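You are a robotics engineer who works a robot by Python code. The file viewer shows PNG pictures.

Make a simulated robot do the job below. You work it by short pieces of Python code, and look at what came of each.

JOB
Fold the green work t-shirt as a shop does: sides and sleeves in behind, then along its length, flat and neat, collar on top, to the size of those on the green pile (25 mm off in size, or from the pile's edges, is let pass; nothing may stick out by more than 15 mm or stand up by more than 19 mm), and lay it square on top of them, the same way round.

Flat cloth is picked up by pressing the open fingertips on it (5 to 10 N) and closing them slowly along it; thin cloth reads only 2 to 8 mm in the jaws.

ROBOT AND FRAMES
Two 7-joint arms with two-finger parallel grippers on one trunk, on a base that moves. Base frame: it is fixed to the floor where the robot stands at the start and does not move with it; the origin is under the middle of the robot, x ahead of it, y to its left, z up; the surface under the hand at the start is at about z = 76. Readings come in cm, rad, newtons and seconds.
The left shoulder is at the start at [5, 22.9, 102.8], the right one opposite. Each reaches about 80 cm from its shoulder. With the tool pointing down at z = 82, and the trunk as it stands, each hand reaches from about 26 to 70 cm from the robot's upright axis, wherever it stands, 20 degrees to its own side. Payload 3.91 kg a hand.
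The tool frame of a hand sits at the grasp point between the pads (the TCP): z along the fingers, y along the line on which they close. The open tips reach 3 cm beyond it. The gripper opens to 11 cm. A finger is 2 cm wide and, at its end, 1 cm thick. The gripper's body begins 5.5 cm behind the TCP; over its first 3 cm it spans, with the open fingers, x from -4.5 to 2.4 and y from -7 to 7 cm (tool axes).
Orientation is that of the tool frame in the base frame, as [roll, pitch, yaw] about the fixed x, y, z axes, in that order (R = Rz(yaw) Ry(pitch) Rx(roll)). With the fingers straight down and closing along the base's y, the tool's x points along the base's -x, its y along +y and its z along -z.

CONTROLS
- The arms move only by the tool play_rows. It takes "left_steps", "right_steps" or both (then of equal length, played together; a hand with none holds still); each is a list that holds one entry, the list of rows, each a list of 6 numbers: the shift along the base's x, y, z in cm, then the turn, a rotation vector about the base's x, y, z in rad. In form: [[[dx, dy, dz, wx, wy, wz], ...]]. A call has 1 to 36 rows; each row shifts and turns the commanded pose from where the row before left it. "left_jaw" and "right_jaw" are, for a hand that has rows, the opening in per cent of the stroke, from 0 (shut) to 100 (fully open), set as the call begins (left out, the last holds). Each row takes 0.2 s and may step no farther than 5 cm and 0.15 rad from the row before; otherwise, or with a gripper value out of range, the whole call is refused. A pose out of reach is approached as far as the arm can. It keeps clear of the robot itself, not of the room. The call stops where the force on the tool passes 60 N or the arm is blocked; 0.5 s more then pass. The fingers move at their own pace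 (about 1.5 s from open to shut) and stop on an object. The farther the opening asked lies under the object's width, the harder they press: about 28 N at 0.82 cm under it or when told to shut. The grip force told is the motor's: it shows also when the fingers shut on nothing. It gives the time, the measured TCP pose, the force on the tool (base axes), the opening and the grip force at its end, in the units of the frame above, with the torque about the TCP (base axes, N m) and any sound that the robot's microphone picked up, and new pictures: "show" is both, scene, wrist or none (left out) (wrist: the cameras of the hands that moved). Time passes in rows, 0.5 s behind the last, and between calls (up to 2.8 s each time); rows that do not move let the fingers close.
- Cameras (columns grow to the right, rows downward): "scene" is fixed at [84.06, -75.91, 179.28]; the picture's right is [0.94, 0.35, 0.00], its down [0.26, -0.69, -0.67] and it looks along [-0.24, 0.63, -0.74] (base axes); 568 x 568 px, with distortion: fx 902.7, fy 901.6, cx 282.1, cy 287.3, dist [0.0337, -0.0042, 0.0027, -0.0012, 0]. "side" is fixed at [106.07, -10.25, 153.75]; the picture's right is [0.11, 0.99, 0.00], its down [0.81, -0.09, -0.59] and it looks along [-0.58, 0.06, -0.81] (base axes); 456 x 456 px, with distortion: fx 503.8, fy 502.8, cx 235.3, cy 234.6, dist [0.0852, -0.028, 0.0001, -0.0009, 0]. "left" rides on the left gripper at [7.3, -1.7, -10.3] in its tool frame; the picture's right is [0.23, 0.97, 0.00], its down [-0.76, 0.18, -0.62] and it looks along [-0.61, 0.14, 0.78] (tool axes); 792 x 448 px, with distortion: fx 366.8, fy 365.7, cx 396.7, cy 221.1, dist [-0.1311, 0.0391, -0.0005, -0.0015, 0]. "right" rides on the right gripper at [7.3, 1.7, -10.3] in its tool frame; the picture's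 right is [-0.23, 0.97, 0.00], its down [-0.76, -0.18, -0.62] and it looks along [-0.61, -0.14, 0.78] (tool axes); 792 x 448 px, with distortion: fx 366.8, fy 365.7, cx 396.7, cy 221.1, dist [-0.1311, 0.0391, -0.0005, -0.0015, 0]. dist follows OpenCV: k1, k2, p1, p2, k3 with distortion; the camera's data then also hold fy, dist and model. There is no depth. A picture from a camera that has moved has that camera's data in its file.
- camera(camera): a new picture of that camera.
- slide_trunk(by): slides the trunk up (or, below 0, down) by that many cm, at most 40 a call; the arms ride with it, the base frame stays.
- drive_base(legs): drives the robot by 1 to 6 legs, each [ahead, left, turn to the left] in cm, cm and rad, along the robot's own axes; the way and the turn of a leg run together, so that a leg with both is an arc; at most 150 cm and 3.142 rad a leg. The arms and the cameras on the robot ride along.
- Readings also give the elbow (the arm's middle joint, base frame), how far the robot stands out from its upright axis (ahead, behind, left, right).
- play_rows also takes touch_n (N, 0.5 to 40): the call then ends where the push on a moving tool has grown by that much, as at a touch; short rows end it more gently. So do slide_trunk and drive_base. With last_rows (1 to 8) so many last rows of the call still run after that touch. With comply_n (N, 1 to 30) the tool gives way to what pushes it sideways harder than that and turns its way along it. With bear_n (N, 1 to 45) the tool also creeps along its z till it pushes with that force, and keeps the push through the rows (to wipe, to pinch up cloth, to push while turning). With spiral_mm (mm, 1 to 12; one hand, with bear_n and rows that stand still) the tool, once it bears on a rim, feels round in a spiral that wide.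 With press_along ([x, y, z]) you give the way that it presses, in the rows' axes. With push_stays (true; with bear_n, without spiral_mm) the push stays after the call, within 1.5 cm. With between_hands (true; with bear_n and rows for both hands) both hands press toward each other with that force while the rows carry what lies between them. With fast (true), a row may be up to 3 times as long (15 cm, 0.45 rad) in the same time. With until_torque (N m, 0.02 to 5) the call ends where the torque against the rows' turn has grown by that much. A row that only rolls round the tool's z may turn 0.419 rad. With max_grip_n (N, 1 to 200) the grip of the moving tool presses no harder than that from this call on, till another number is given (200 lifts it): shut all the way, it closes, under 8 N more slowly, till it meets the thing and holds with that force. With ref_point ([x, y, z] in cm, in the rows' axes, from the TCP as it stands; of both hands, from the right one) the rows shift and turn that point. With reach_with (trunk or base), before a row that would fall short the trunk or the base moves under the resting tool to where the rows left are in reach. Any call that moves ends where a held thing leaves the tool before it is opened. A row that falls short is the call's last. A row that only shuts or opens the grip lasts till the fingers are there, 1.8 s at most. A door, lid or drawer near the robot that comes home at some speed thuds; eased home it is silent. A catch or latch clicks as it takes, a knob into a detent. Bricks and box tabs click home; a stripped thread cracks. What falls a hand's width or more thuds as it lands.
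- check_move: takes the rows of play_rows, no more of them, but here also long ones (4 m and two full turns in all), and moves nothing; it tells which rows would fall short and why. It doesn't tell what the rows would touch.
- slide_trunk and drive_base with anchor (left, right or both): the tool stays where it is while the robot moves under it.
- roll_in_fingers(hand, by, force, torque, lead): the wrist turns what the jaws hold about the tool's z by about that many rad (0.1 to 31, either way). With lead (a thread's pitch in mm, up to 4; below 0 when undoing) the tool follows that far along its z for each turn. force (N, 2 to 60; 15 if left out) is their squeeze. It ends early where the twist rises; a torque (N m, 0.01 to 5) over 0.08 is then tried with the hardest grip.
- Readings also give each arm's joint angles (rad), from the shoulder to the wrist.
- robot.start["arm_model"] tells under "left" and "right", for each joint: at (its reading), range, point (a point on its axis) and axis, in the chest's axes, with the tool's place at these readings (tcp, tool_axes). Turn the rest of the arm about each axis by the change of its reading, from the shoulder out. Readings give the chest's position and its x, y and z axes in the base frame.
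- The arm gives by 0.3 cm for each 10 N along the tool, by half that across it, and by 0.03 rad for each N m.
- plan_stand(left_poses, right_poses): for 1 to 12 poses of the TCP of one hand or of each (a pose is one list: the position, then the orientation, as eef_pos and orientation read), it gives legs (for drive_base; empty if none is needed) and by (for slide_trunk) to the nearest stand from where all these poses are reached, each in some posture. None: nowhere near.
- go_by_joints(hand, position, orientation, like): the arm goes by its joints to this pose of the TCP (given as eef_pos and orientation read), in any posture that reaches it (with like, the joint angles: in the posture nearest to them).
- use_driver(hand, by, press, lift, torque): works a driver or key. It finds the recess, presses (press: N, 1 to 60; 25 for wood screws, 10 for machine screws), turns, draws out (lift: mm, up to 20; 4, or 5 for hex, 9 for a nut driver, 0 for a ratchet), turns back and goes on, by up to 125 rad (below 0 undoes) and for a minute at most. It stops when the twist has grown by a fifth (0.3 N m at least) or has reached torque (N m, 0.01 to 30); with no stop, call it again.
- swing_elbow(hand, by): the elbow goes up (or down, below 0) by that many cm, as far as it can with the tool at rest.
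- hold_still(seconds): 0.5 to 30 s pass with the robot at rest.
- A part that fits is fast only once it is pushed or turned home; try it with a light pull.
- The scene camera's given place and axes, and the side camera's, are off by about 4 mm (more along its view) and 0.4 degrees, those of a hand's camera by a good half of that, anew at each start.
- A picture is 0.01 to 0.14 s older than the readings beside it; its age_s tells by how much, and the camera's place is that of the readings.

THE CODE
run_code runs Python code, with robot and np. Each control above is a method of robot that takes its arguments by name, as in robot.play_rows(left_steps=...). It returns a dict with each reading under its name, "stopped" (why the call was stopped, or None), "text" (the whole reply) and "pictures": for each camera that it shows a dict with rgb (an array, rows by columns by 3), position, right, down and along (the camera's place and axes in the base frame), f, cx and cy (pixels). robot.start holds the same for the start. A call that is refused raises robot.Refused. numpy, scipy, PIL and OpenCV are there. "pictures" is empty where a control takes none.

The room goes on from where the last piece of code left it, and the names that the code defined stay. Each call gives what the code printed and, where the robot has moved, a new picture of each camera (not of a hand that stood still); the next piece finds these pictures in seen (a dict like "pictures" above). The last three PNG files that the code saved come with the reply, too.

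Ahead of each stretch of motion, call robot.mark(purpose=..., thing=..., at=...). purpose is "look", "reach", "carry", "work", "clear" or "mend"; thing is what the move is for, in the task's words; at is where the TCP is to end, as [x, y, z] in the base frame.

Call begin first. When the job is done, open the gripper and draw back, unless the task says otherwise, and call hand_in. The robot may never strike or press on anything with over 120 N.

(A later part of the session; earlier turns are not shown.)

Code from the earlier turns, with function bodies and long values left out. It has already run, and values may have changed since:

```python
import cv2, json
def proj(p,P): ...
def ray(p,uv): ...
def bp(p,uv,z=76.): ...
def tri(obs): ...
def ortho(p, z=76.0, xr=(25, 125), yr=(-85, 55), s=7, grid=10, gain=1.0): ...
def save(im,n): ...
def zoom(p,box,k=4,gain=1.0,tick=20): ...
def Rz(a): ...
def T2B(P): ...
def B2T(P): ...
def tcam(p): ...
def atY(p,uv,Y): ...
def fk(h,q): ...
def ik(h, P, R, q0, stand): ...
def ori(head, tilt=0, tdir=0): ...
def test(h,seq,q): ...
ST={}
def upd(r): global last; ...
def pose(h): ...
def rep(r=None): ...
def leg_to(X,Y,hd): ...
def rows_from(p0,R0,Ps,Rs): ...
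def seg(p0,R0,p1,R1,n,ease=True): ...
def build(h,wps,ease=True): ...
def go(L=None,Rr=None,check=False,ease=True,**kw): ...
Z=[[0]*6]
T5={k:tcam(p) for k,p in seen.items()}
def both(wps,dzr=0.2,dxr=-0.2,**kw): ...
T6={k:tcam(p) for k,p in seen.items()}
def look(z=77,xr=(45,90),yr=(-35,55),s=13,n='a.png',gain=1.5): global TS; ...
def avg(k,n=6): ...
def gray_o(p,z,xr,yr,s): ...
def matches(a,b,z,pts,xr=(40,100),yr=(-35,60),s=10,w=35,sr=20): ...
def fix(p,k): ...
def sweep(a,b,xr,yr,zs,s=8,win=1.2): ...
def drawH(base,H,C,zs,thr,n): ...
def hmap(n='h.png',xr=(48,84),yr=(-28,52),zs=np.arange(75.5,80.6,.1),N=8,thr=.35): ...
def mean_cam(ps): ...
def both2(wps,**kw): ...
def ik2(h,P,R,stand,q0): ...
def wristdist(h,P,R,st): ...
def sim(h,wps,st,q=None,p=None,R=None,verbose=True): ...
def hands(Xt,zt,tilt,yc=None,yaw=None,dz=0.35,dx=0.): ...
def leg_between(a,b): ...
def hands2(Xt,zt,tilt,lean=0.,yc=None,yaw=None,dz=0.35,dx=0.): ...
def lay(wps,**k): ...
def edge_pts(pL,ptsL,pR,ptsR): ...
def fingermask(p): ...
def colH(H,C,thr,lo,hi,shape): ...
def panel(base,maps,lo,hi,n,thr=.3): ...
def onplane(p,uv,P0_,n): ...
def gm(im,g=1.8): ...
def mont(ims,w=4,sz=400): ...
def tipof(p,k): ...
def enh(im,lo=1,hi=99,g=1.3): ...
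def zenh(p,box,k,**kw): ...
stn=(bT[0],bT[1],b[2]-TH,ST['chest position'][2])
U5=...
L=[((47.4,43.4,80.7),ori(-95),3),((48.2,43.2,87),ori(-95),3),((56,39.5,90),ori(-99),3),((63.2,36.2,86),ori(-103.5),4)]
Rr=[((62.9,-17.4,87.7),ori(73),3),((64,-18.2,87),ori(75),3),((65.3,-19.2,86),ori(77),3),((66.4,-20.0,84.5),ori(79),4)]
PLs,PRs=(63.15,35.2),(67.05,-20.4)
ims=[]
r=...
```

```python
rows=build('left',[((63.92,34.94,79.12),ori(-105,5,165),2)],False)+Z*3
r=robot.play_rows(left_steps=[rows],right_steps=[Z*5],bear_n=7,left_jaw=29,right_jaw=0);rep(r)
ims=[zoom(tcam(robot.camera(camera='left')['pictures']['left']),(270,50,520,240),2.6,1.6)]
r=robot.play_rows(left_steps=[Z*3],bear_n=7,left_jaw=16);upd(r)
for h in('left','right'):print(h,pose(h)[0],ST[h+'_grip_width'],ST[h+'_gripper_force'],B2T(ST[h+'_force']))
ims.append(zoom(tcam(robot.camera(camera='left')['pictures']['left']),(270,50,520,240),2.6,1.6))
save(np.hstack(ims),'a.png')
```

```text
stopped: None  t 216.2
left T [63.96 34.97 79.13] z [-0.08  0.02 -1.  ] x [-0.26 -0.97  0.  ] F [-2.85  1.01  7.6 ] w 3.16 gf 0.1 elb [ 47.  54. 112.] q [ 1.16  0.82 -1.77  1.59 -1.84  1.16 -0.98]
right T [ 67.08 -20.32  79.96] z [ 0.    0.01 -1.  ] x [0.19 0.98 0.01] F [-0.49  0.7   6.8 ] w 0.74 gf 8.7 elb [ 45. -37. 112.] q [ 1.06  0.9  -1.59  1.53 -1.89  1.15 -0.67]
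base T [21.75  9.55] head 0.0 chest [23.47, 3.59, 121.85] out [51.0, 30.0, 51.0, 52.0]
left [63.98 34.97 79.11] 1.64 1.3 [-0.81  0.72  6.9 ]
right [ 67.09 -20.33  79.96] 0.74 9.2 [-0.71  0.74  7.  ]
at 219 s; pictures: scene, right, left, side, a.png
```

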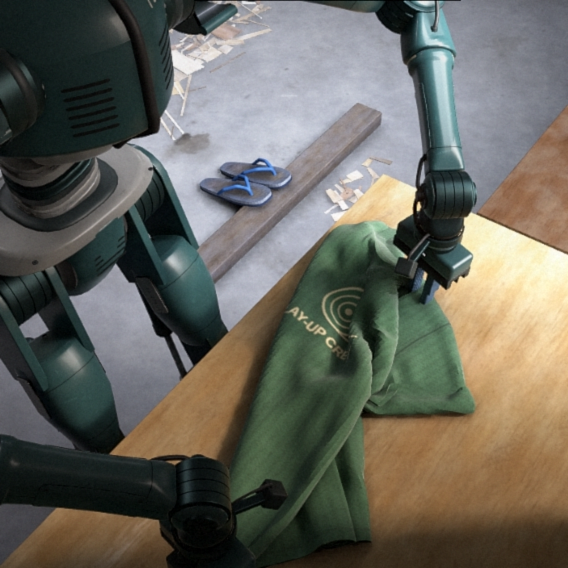

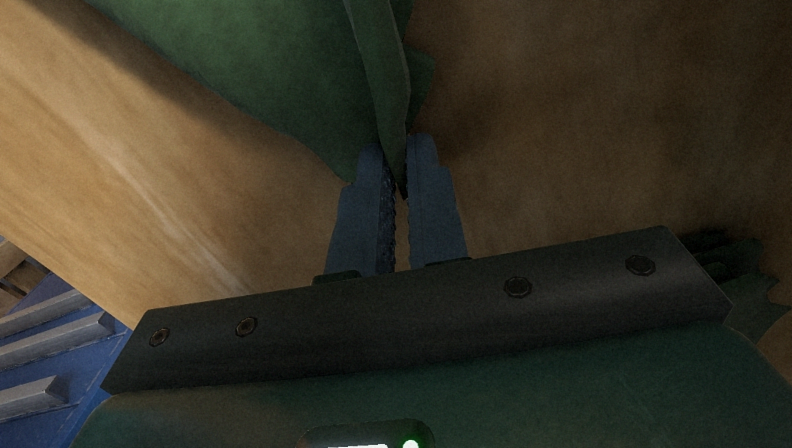

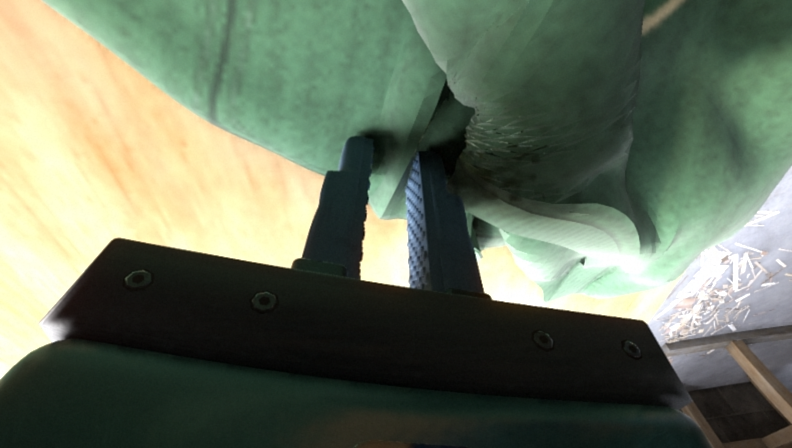

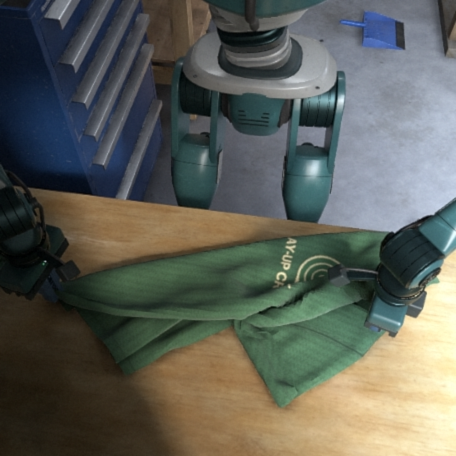

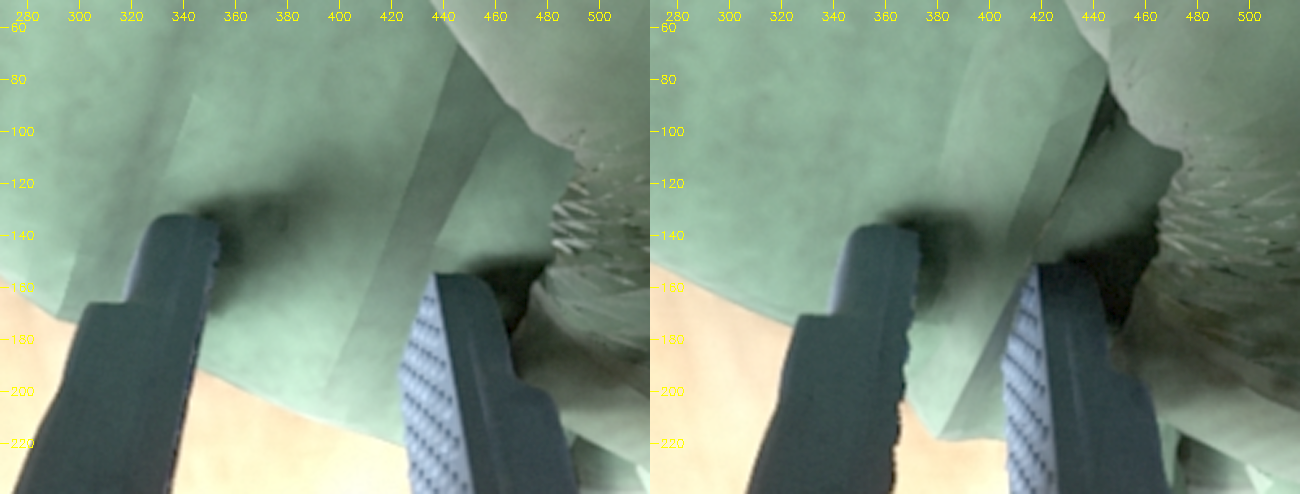

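```python
r=robot.play_rows(left_steps=[Z*4],right_steps=[Z*4],bear_n=6,left_jaw=0,right_jaw=0);upd(r)
for h in('left','right'):print(h,pose(h)[0],ST[h+'_grip_width'],ST[h+'_gripper_force'],B2T(ST[h+'_force']))
save(np.hstack([zoom(tcam(robot.camera(camera=k)['pictures'][k]),(270,50,520,240),2.6,1.8) for k in ('left','right')]),'a.png')
```

```text
left [64.   34.97 79.15] 0.72 3.5 [-1.34  0.37  6.4 ]
right [ 67.05 -20.32  79.99] 0.72 8.2 [0.51 0.44 6.1 ]
at 226 s; pictures: scene, left, side, a.png
```

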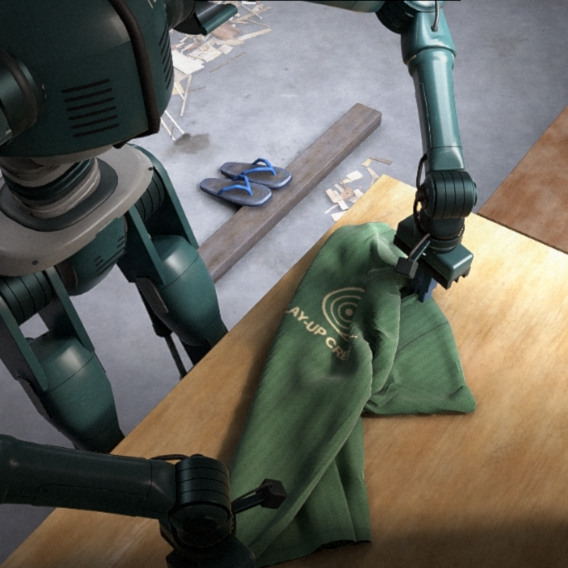

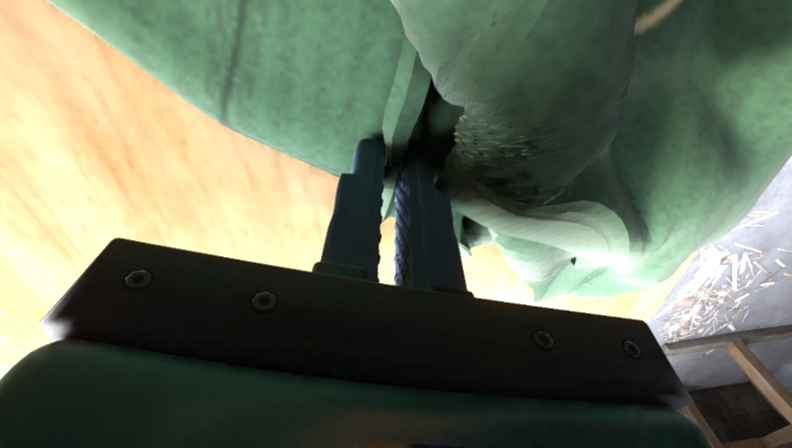

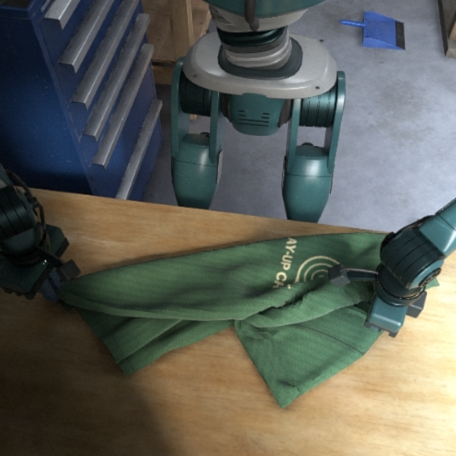

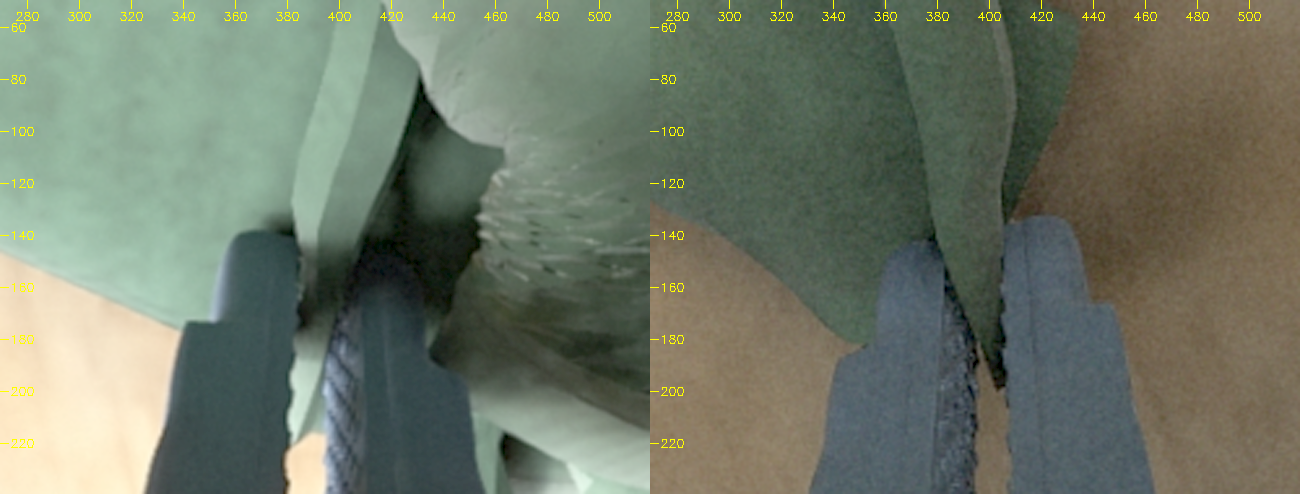

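```python
r=robot.play_rows(left_steps=[Z*2],right_steps=[Z*2],bear_n=6,left_jaw=10,right_jaw=10);upd(r)
for h in('left','right'):print(h,pose(h)[0],ST[h+'_grip_width'],ST[h+'_gripper_force'],B2T(ST[h+'_force']))
r=robot.play_rows(left_steps=[Z*4],right_steps=[Z*4],bear_n=5,left_jaw=0,right_jaw=0);upd(r)
for h in('left','right'):print(h,pose(h)[0],ST[h+'_grip_width'],ST[h+'_gripper_force'],B2T(ST[h+'_force']))
save(np.hstack([zoom(tcam(robot.camera(camera=k)['pictures'][k]),(270,50,520,240),2.6,1.8) for k in ('left','right')]),'a.png')
```

```text
left [64.05 34.96 79.12] 1.14 0.4 [-1.09  0.23  6.5 ]
right [ 67.15 -20.35  79.99] 1.14 0.4 [1.14 0.4  4.8 ]
left [63.99 34.96 79.17] 0.36 28.2 [-1.49  1.37  4.7 ]
right [ 66.98 -20.31  80.02] 0.44 28.2 [-0.75  0.11  5.2 ]
at 229 s; pictures: scene, left, side, a.png
```

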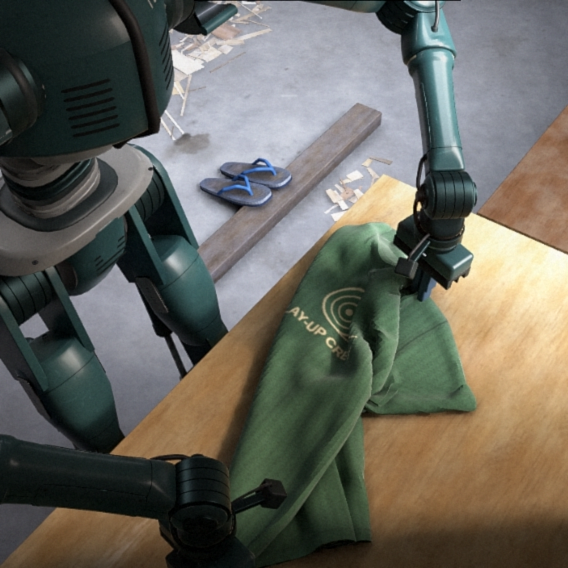

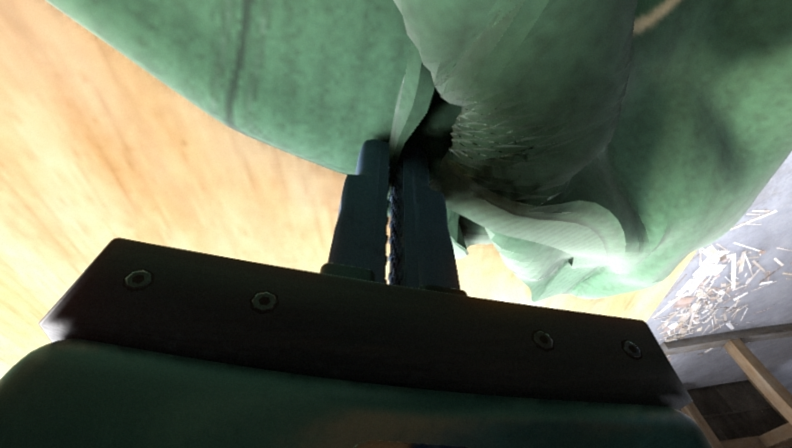

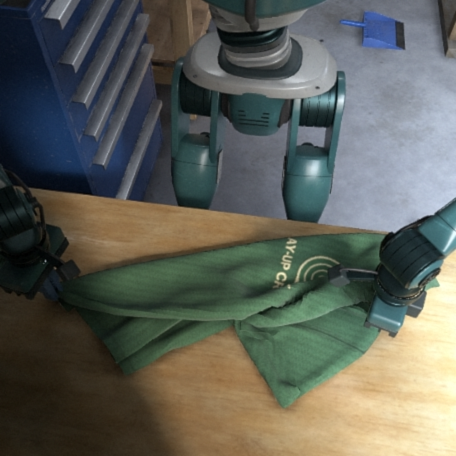

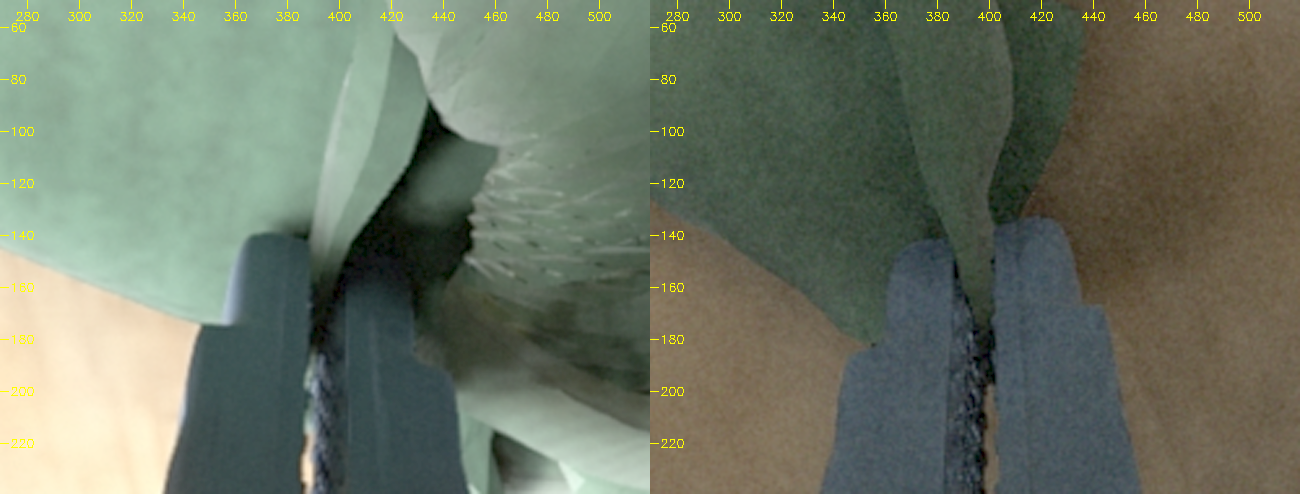

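```python
YL,YR=41.0,-22.6
def two(Xt,zt,tilt=0,yl=None,yr=None,dx=0.,dz=0.55):
    yl=YL if yl is None else yl;yr=YR if yr is None else yr
    a=ori(-90,tilt,0);b=ori(90,tilt,0)
    return (np.array([Xt+dx/2,yl,zt])-3*a[:,2],a),(np.array([Xt-dx/2,yr,zt+dz])-3*b[:,2],b)
def path(wps):
    L=[];Rr=[]
    for w in wps:
        a,b=two(*w[:3],**(w[4] if len(w)>4 else {}));L.append((a[0],a[1],w[3]));Rr.append((b[0],b[1],w[3]))
    return L,Rr
W=[(65.5,83,0,3,dict(yl=37,yr=-21,dx=-2.5)),(66,100,5,6,dict(yl=40,yr=-22.2)),(68,118,18,6),(70,131,30,5),(62,124,25,3),(52,114,15,3),(44,105,5,3),(50,102,0,3),(60,96,-8,3),(68,88,-12,3),(72,81,-15,3),(73.5,77,-15,3)]
L,Rr=path(W);sim('left',L,stn);sim('right',Rr,stn)
r=go(L[:4],Rr[:4],check=True)
```

```text
left [64.25 37.   86.  ] err 0.0 [ 1.25  0.98 -1.7   1.78 -1.84  1.22 -0.71] elb [ 45.  57. 116.]
left [ 65.74  40.   102.99] err 0.0 [ 1.54  1.14 -1.54  1.93 -1.64  1.52 -0.78] elb [ 41.  60. 122.]
left [ 67.07  41.   120.85] err 0.0 [ 1.85  1.13 -1.35  1.87 -1.53  1.76 -0.82] elb [ 41.  60. 126.]
left [ 68.5  41.  133.6] err 0.0 [ 2.05  1.   -1.25  1.68 -1.56  1.85 -0.89] elb [ 43.  58. 131.]
left [ 60.73  41.   126.72] err 0.0 [ 1.99  1.23 -1.25  2.05 -1.43  1.85 -0.73] elb [ 37.  61. 128.]
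left [ 51.22  41.   116.9 ] err 0.0 [ 1.91  1.52 -1.3   2.43 -1.31  1.79 -0.64] elb [ 30.  63. 124.]
left [ 43.74  41.   107.99] err 5.0 [ 0.16  2.52 -0.34  2.46 -0.86  0.83 -1.22] elb [ 25.  51. 147.]
left [ 50.  41. 105.] err 3.2 [-0.15  2.52 -0.16  2.44 -1.02  0.7  -0.97] elb [ 32.  51. 146.]
left [60.42 41.   98.97] err 0.0 [-0.72  2.52  0.17  1.95 -0.89  0.83 -1.09] elb [ 45.  50. 140.]
left [68.62 41.   90.93] err 2.4 [-1.1   2.52  0.4   1.57 -0.9   0.93 -1.18] elb [ 50.  50. 132.]
left [72.78 41.   83.9 ] err 10.0 [-1.1   2.52  0.32  1.58 -0.86  0.8  -1.24] elb [ 50.  50. 132.]
left [74.28 41.   79.9 ] err 13.6 [-1.1   2.52  0.27  1.6  -0.85  0.71 -1.25] elb [ 50.  50. 132.]
right [ 66.75 -21.    86.55] err 0.0 [ 1.18  1.   -1.56  1.67 -1.82  1.27 -0.86] elb [ 44. -38. 115.]
right [ 65.74 -22.2  103.54] err 0.0 [ 1.45  1.17 -1.4   1.92 -1.66  1.57 -0.83] elb [ 41. -41. 121.]
right [ 67.07 -22.6  121.4 ] err 0.0 [ 1.76  1.12 -1.22  1.86 -1.56  1.81 -0.84] elb [ 41. -40. 125.]
right [ 68.5  -22.6  134.15] err 0.0 [ 1.98  0.99 -1.13  1.66 -1.61  1.91 -0.92] elb [ 44. -38. 130.]
right [ 60.73 -22.6  127.27] err 0.0 [ 1.9   1.23 -1.12  2.03 -1.45  1.9  -0.75] elb [ 38. -42. 127.]
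right [ 51.22 -22.6  117.45] err 0.0 [ 1.8   1.53 -1.18  2.41 -1.3   1.81 -0.67] elb [ 30. -44. 123.]
right [ 43.74 -22.6  108.54] err 4.6 [ 2.38  1.73 -2.02  2.46 -1.35  1.84 -0.77] elb [ 25. -44. 119.]
right [ 50.   -22.6  105.55] err 2.9 [ 2.31  1.55 -2.2   2.43 -1.48  1.63 -0.7 ] elb [ 29. -44. 123.]
right [ 60.42 -22.6   99.52] err 0.0 [ 2.02  1.12 -2.24  1.95 -1.39  1.37 -0.85] elb [ 41. -41. 127.]
right [ 68.62 -22.6   91.48] err 0.0 [ 1.72  0.82 -2.2   1.46 -1.27  1.25 -1.06] elb [ 49. -35. 124.]
right [ 72.78 -22.6   84.45] err 0.0 [ 1.48  0.6  -2.16  1.02 -1.18  1.25 -1.26] elb [ 53. -30. 119.]
right [ 74.28 -22.6   80.45] err 0.0 [ 1.35  0.49 -2.13  0.77 -1.14  1.24 -1.38] elb [ 54. -26. 115.]
every row is in reach
at 229 s; pictures: scene, side
```

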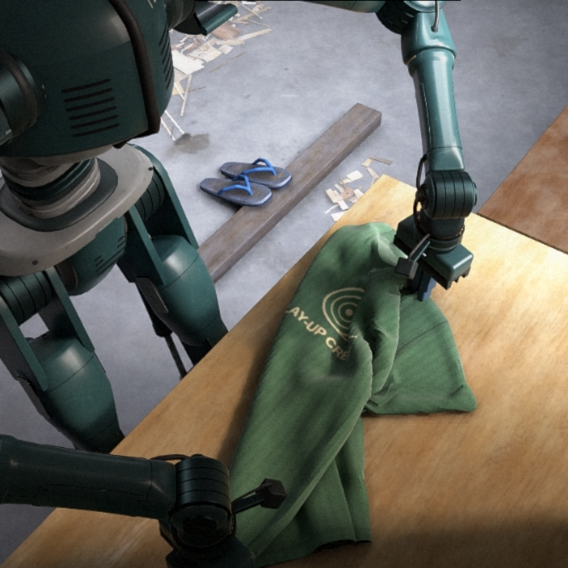

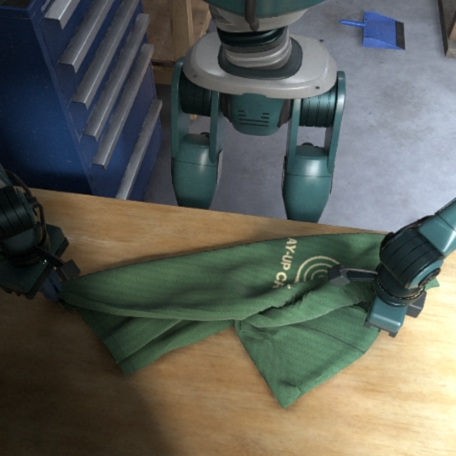

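```python
robot.mark(purpose="mend",thing="green t-shirt",at=T2B([70,41,133]).tolist())
W=[(65.5,81,0,3,dict(yl=36.4,yr=-20.8,dx=-2.6)),(66,98,4,6,dict(yl=39.6,yr=-22.2,dx=-.5)),(68,116,15,6,dict(yl=40.4,yr=-22.5)),(71,131,26,6,dict(yl=40.6,yr=-22.5))]
L,Rr=path(W);r=go(L,Rr)
U7={k:avg(k,4) for k in ('left','right','side','scene')}
save(np.hstack([gm(U7[k]['rgb'],1.8) for k in('left','right')]),'a.png')
save(cv2.resize(gm(U7['scene']['rgb'],1.8),None,fx=1.5,fy=1.5),'b.png');save(cv2.resize(gm(U7['side']['rgb'],1.6),None,fx=1.8,fy=1.8),'c.png')
```

```text
stopped: None  t 233.2
left T [ 69.73  40.7  133.5 ] z [ 0.44 -0.   -0.9 ] x [-0. -1.  0.] F [-0.47 -1.36 -0.2 ] w 0.34 gf 27.9 elb [ 43.  56. 132.] q [ 2.1   0.95 -1.35  1.59 -1.52  1.85 -0.92]
right T [ 69.72 -22.53 134.02] z [ 0.44 -0.   -0.9 ] x [ 0.  1. -0.] F [-0.15  0.58 -0.4 ] w 0.42 gf 28.2 elb [ 43. -38. 132.] q [ 2.11  0.95 -1.33  1.57 -1.53  1.87 -0.94]
base T [21.76  9.54] head 0.0 chest [23.55, 3.55, 121.81] out [51.0, 30.0, 54.0, 54.0]
at 235 s; pictures: scene, right, left, side, a.png, b.png, c.png
```

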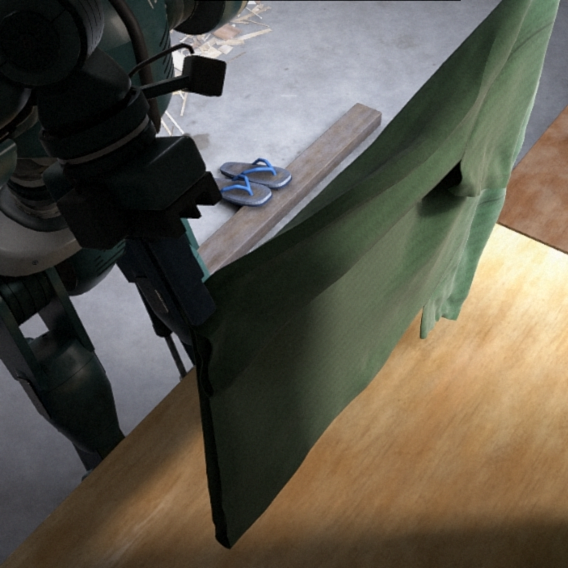

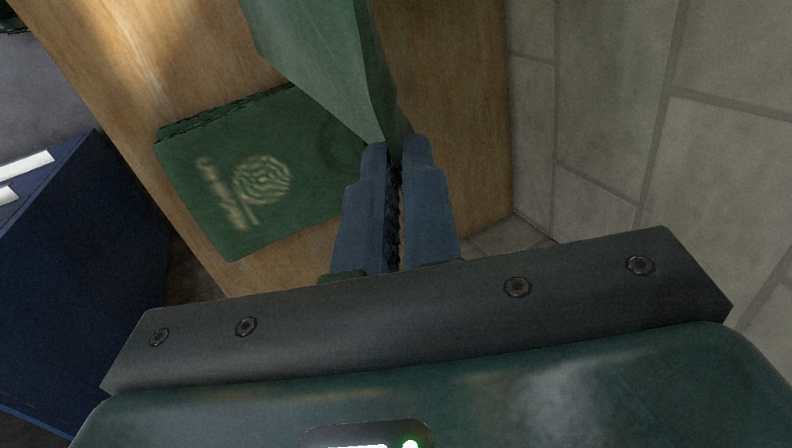

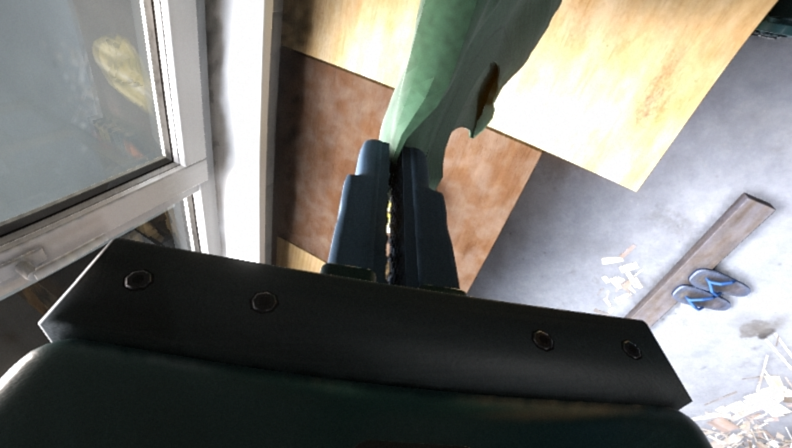

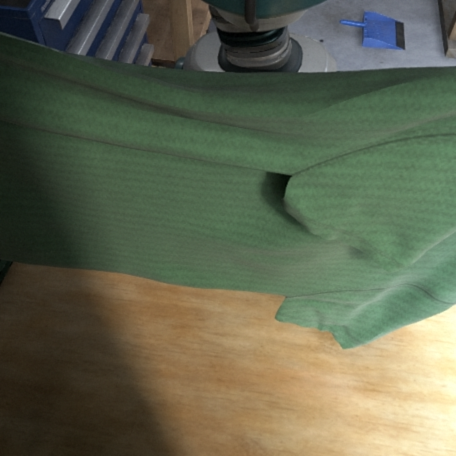

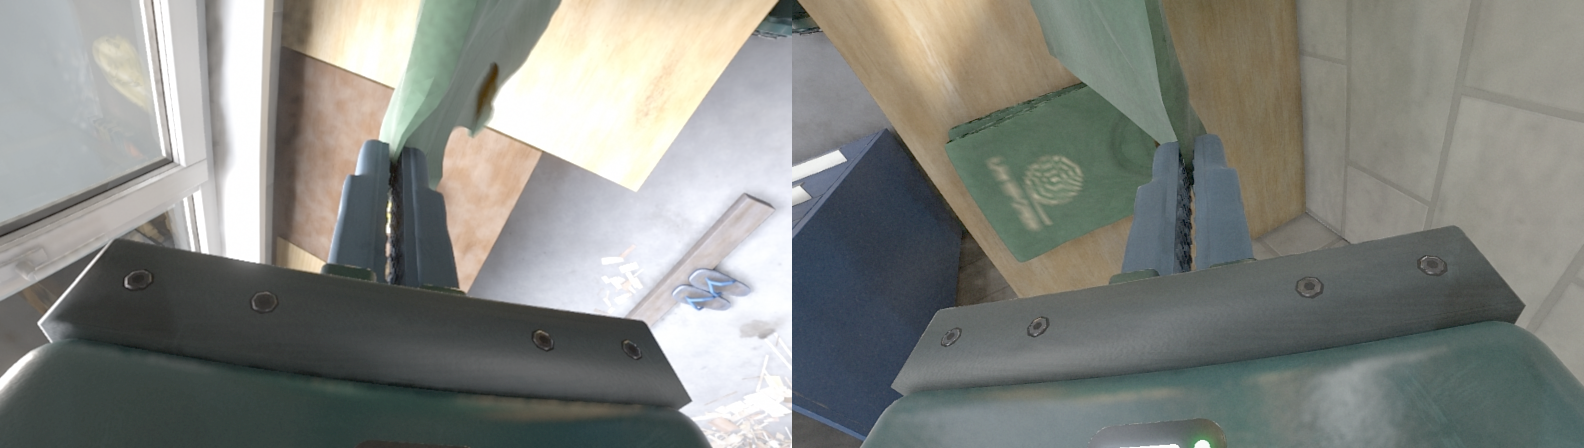

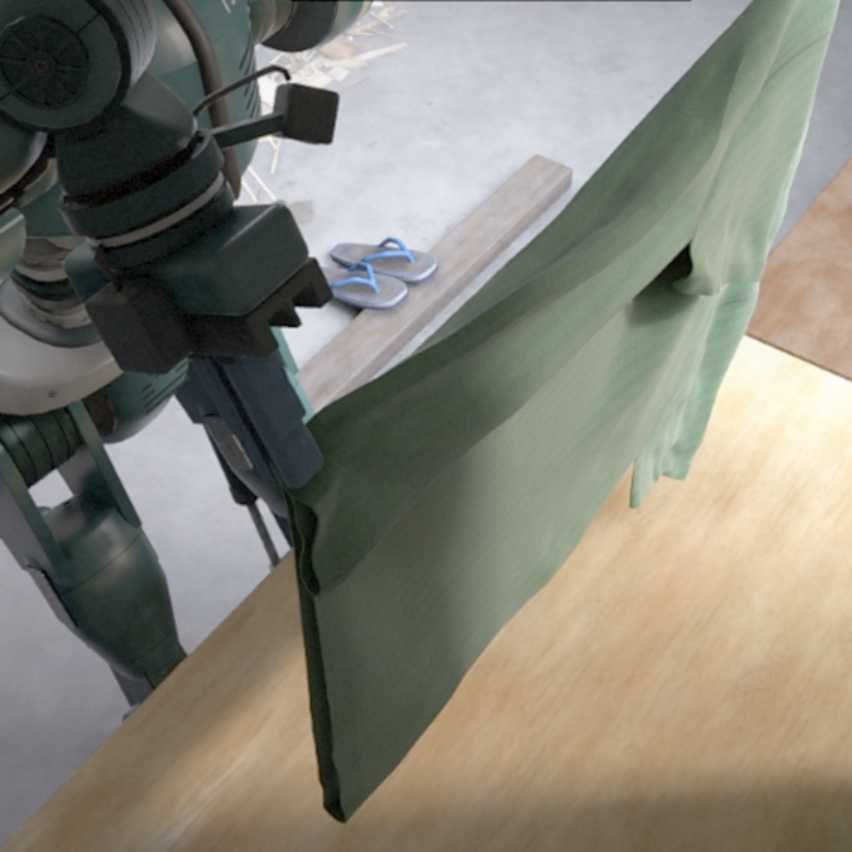

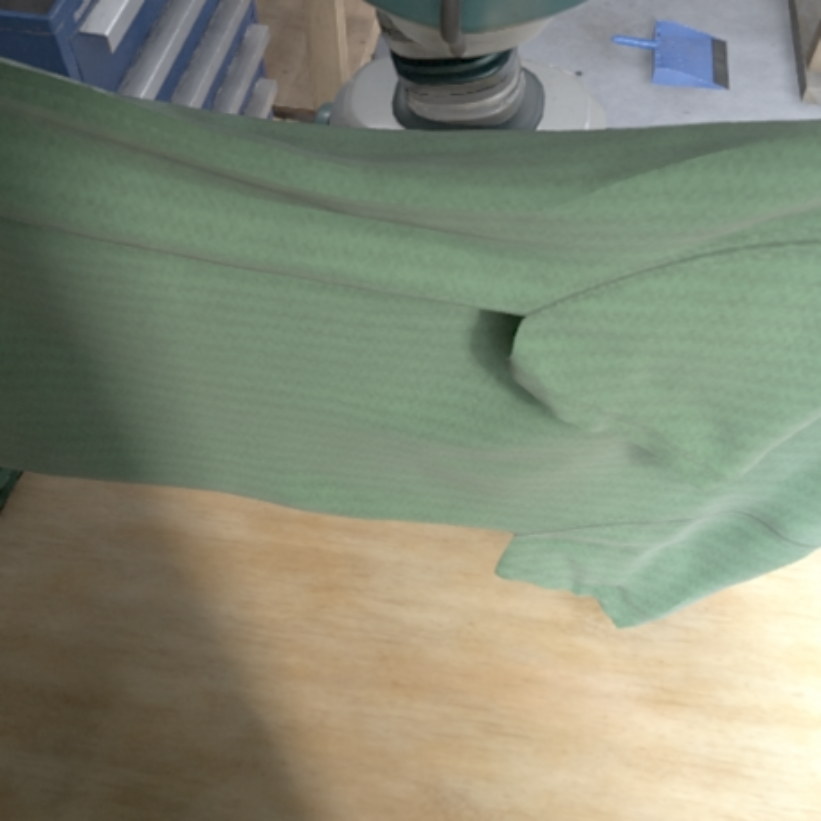

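```python
def atX(p,uv,X):
    d=ray(p,uv);t=(X-p['position'][0])/d[:,0];return p['position']+d*t[:,None]
def vortho(p,X,yr=(-30,50),zr=(74,136),s=12,gain=1.6):
    ys=yr[1]-(np.arange(int((yr[1]-yr[0])*s))+.5)/s;zs=zr[1]-(np.arange(int((zr[1]-zr[0])*s))+.5)/s
    Y,Zz=np.meshgrid(ys,zs);uv=proj(p,np.stack([np.full_like(Y,X),Y,Zz],-1)).astype(np.float32)
    im=gm(cv2.remap(np.ascontiguousarray(p['rgb']),uv[...,0],uv[...,1],cv2.INTER_CUBIC),gain);ov=im.copy()
    for z in range(int(np.ceil(zr[0]/5)*5),zr[1],5):
        r_=int((zr[1]-z)*s);cv2.line(ov,(0,r_),(im.shape[1],r_),(255,255,255),1)
        for i_ in(im,ov):cv2.putText(i_,str(z),(2,r_-2),0,.4,(255,255,0),1)
    for y in range(int(np.ceil(yr[0]/5)*5),yr[1],5):
        c=int((yr[1]-y)*s);cv2.line(ov,(c,0),(c,im.shape[0]),(255,255,255),1)
        for i_ in(im,ov):cv2.putText(i_,str(y),(c+2,12),0,.4,(255,255,0),1)
    return cv2.addWeighted(im,.7,ov,.3,0)
sc_=fix(U7['scene'],'scene')
save(vortho(U7['side'],71.5),'a.png');save(vortho(sc_,71.3),'b.png')
save(np.hstack([cv2.resize(gm(T5['side']['rgb'],1.6),(568,568)),gm(T5['scene']['rgb'],1.6)]),'c.png')
print('flap corner',atY(sc_,(210,397),-23.3),'bottom corner',atY(sc_,(228,547),-23.0))
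for n_,u,v in(('armpit',(463,161),(292,176)),('sleeve low',(422,338),(276,318)),('sleeve tip',(455,320),(344,348))):print(n_,tri([(sc_,u),(U7['side'],v)]))
print('bottom corner',tri([(sc_,(228,547)),(U7['right'],(257,54))]))
```

```text
flap corner [[ 72.73 -23.3  122.93]] bottom corner [[ 72.88 -23.    98.11]]
armpit (array([ 73.47,  17.35, 119.23]), [array([-0.8, -2. ]), array([-1. ,  2.3])])
sleeve low (array([72.4 , 17.85, 88.72]), [array([-0.2, -0.3]), array([-0.1,  0.3])])
sleeve tip (array([72.55, 28.46, 82.26]), [array([-0.2, -0.3]), array([-0.1,  0.4])])
bottom corner (array([ 70.69, -21.59,  93.2 ]), [array([-6.4,  0.3]), array([ 2.5, -4.7])])
at 235 s; pictures: a.png, b.png, c.png
```

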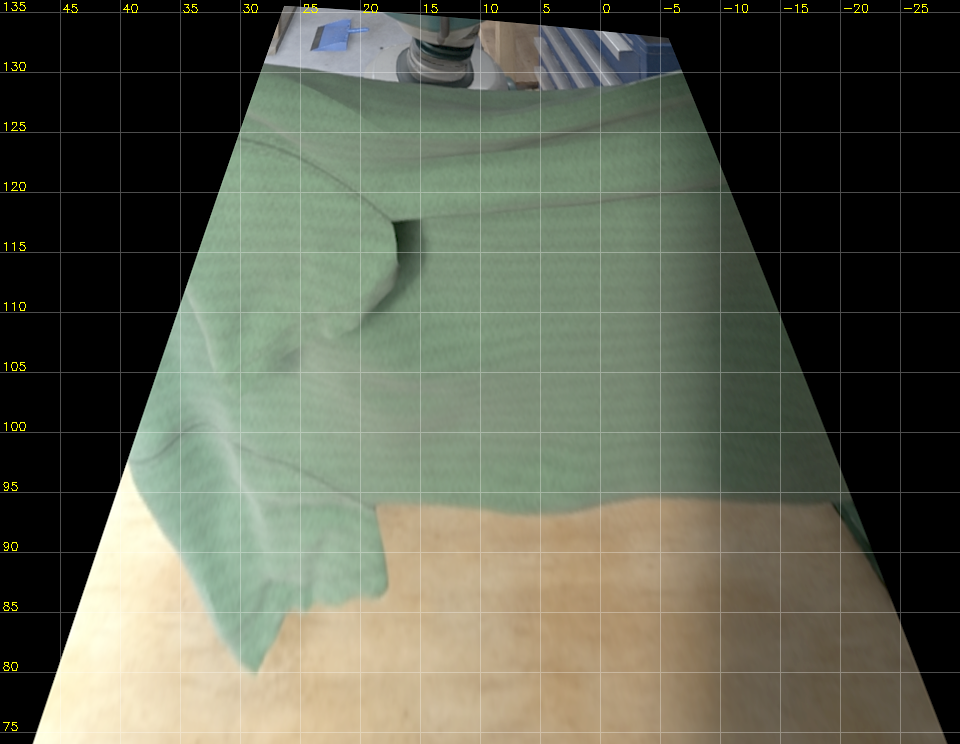

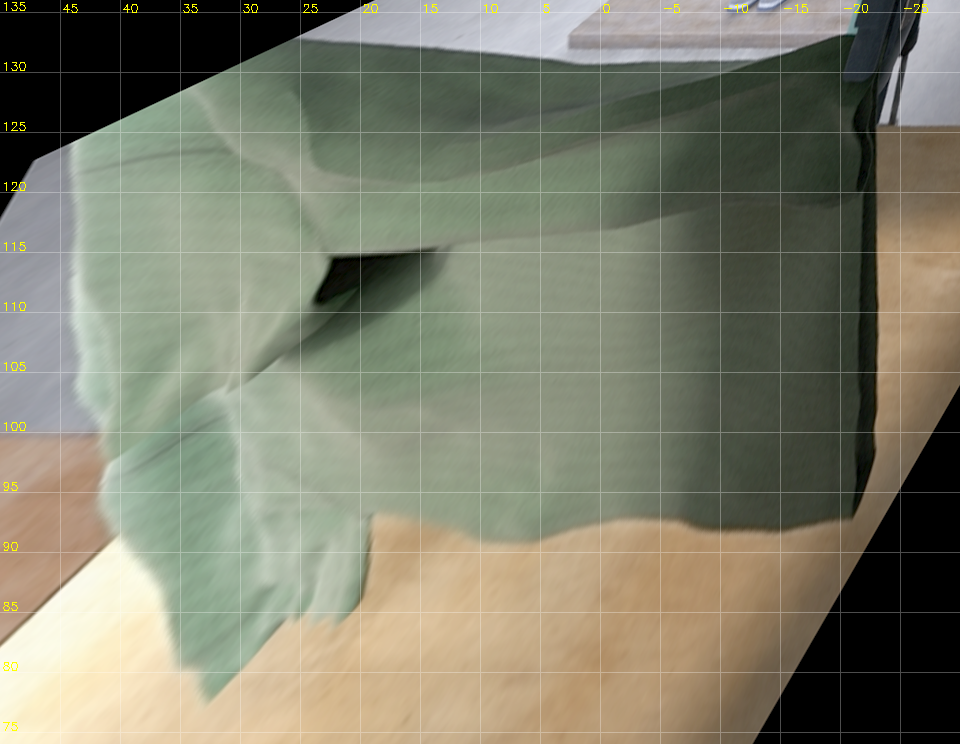

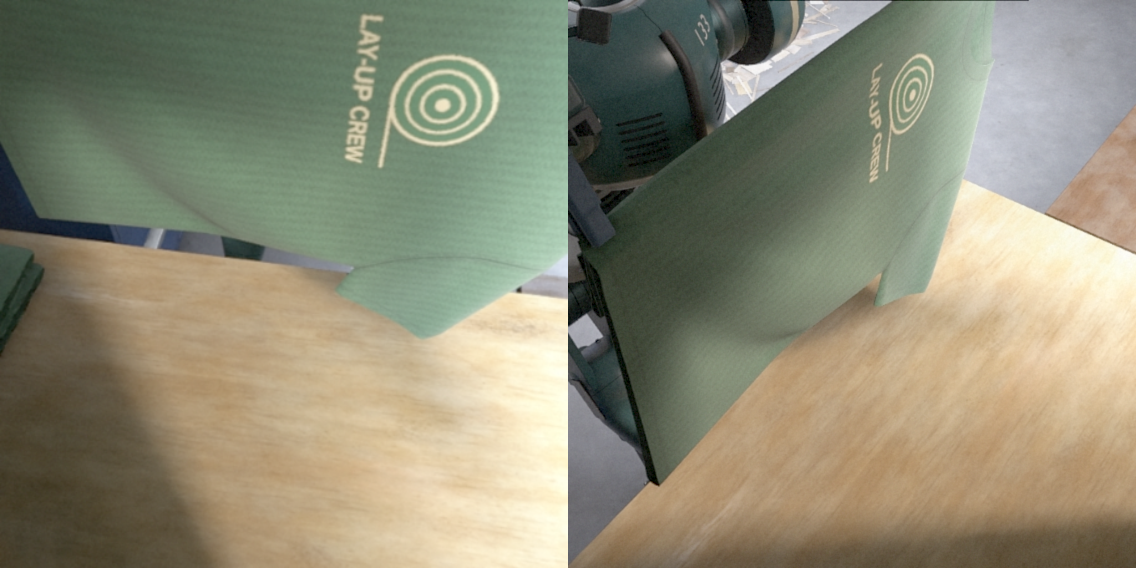

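```python
L,Rr=path([(71,131,26,5,dict(yl=41.7,yr=-23.4))]);r=go(L,Rr,touch_n=2.5,ease=False)
U8={k:avg(k,8) for k in ('left','right','side','scene')}
save(np.hstack([gm(U8[k]['rgb'],1.8) for k in('left','right')]),'a.png')
save(zenh(U8['scene'],(180,0,568,560),2),'b.png');save(zenh(U8['side'],(200,50,456,360),3.5),'c.png')
```

```text
stopped: None  t 236.5
left T [ 69.74  41.62 133.62] z [ 0.43  0.   -0.9 ] x [ 0. -1. -0.] F [-0.44 -2.28  0.3 ] w 0.34 gf 28.0 elb [ 43.  57. 132.] q [ 2.11  0.96 -1.34  1.57 -1.52  1.87 -0.95]
right T [ 69.75 -23.36 134.24] z [ 0.44  0.01 -0.9 ] x [-0.    1.    0.01] F [ 0.11  1.17 -0.5 ] w 0.42 gf 28.0 elb [ 43. -38. 132.] q [ 2.11  0.96 -1.33  1.54 -1.52  1.88 -0.97]
base T [21.76  9.54] head 0.0 chest [23.57, 3.55, 121.82] out [51.0, 30.0, 54.0, 54.0]
at 237 s; pictures: scene, right, left, side, a.png, b.png, c.png
```

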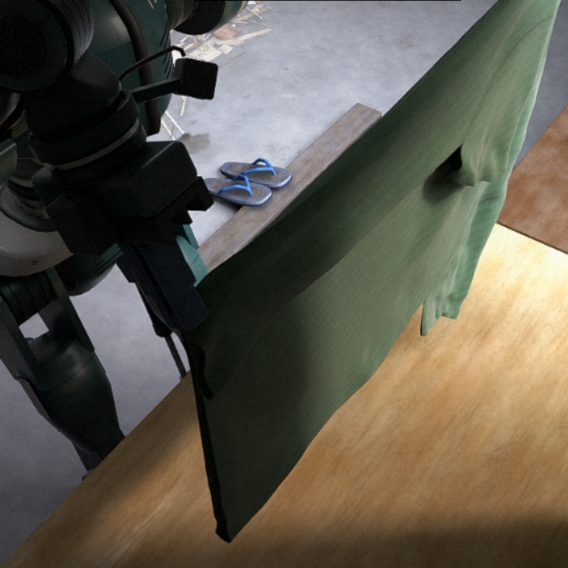

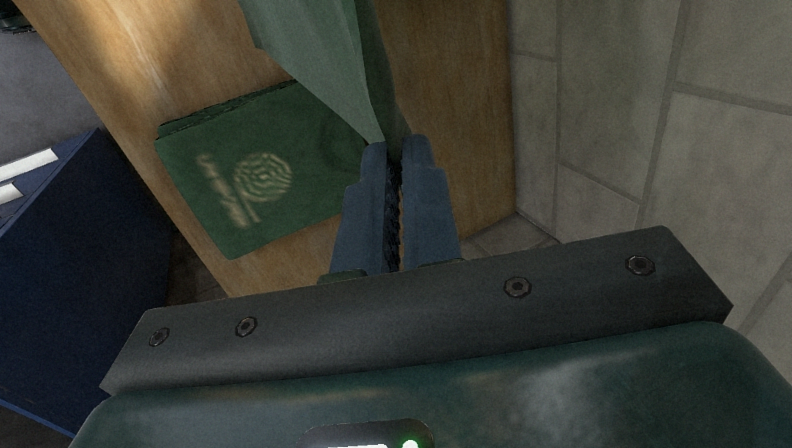

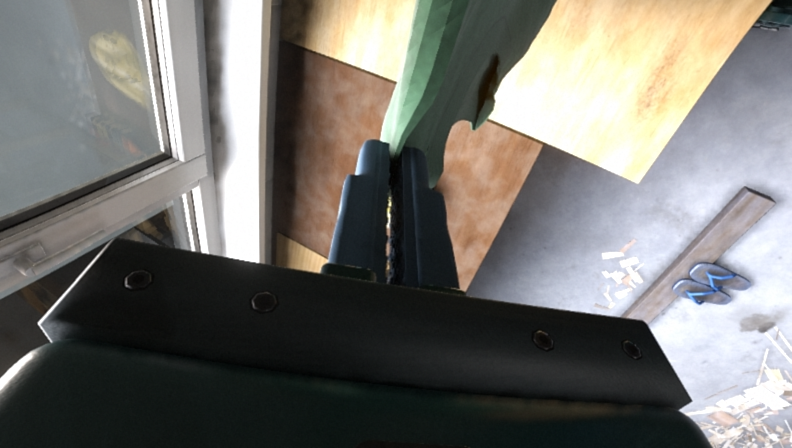

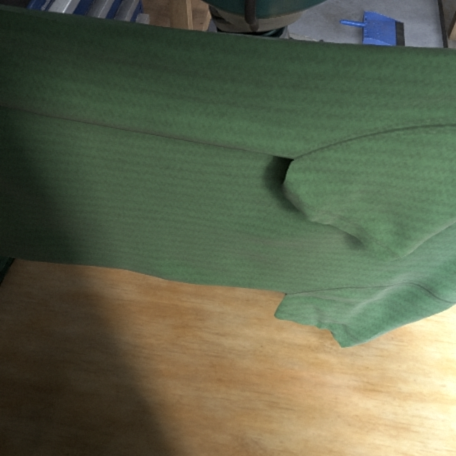

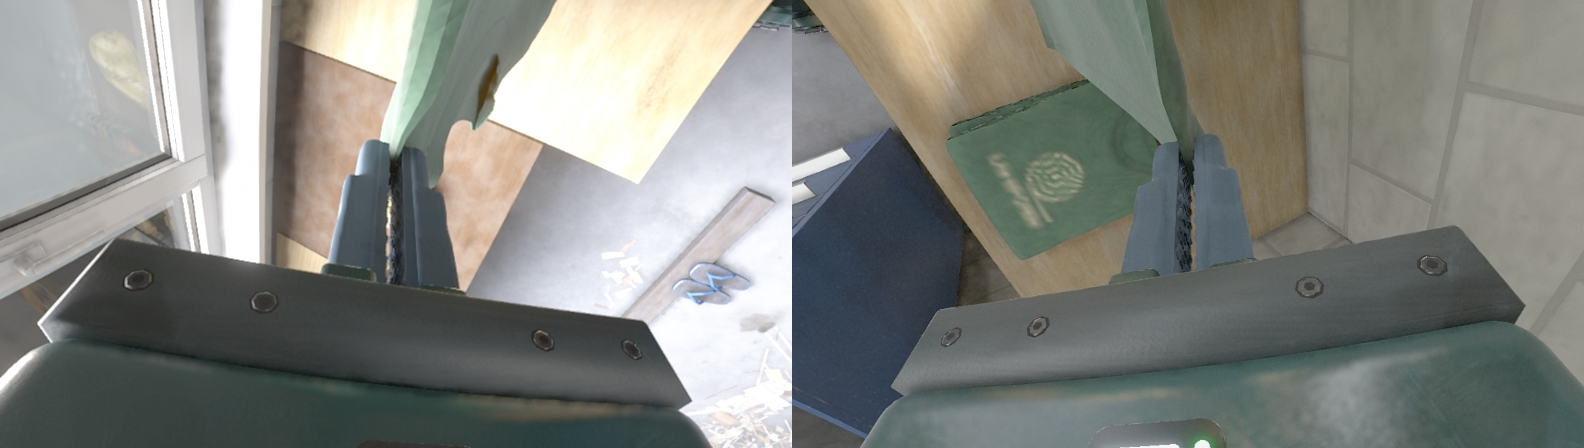

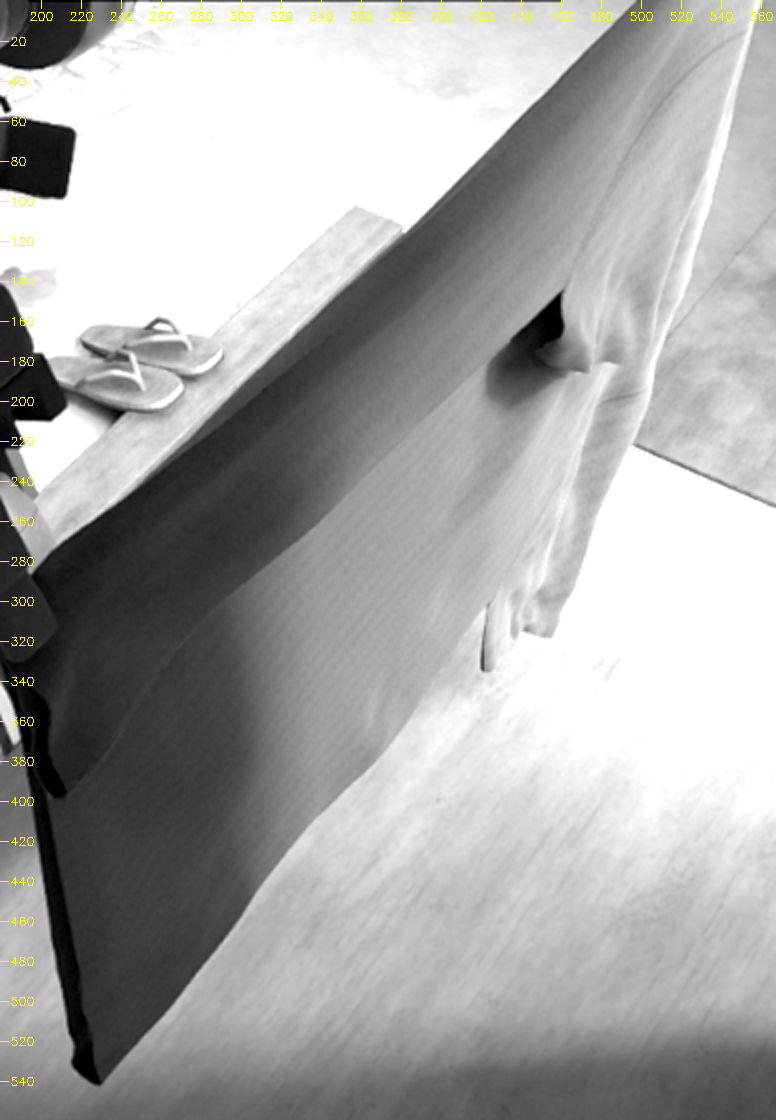

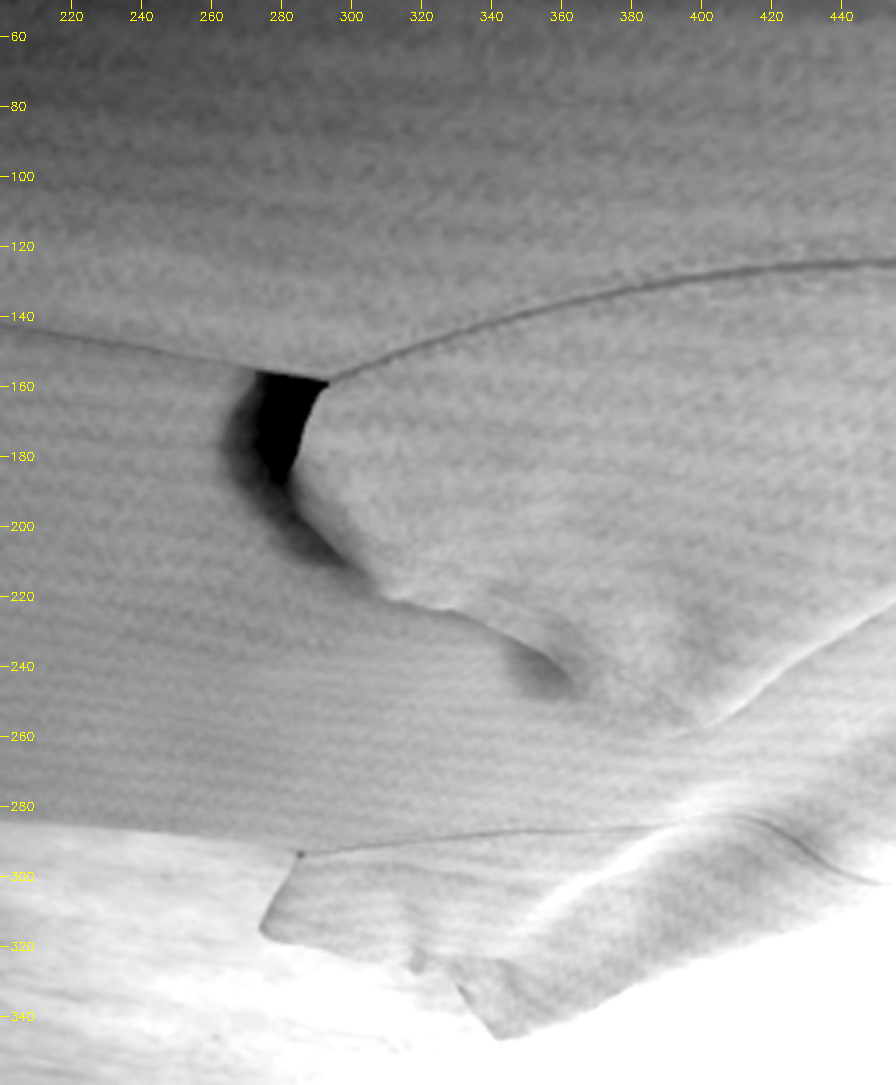

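```python
A_={k:avg(k,24) for k in ('side','scene')}
def loc(p,box,k,sg=14,amp=4.):
    y=np.log(p['rgb'].astype(np.float32).mean(2)+5);y=cv2.GaussianBlur(y,(0,0),.6);d=y-cv2.GaussianBlur(y,(0,0),sg)
    g=np.clip(128+255*amp*d/2,0,255).astype(np.uint8);q=dict(p);q['rgb']=np.dstack([g]*3);return zoom(q,box,k,1.0)
save(np.hstack([loc(A_['side'],(255,140,425,360),4.5),loc(A_['scene'],(400,120,540,340),4.5)]),'a.png')
save(np.hstack([loc(U5['side'],(220,300,330,410),6),loc(U5['scene'],(355,320,485,430),6)]),'b.png')
save(np.hstack([loc(T5['side'],(255,190,425,300),4.5),loc(T6['scene'],(250,270,390,380),4.5)]),'c.png')
```

```text
at 237 s; pictures: a.png, b.png, c.png
```

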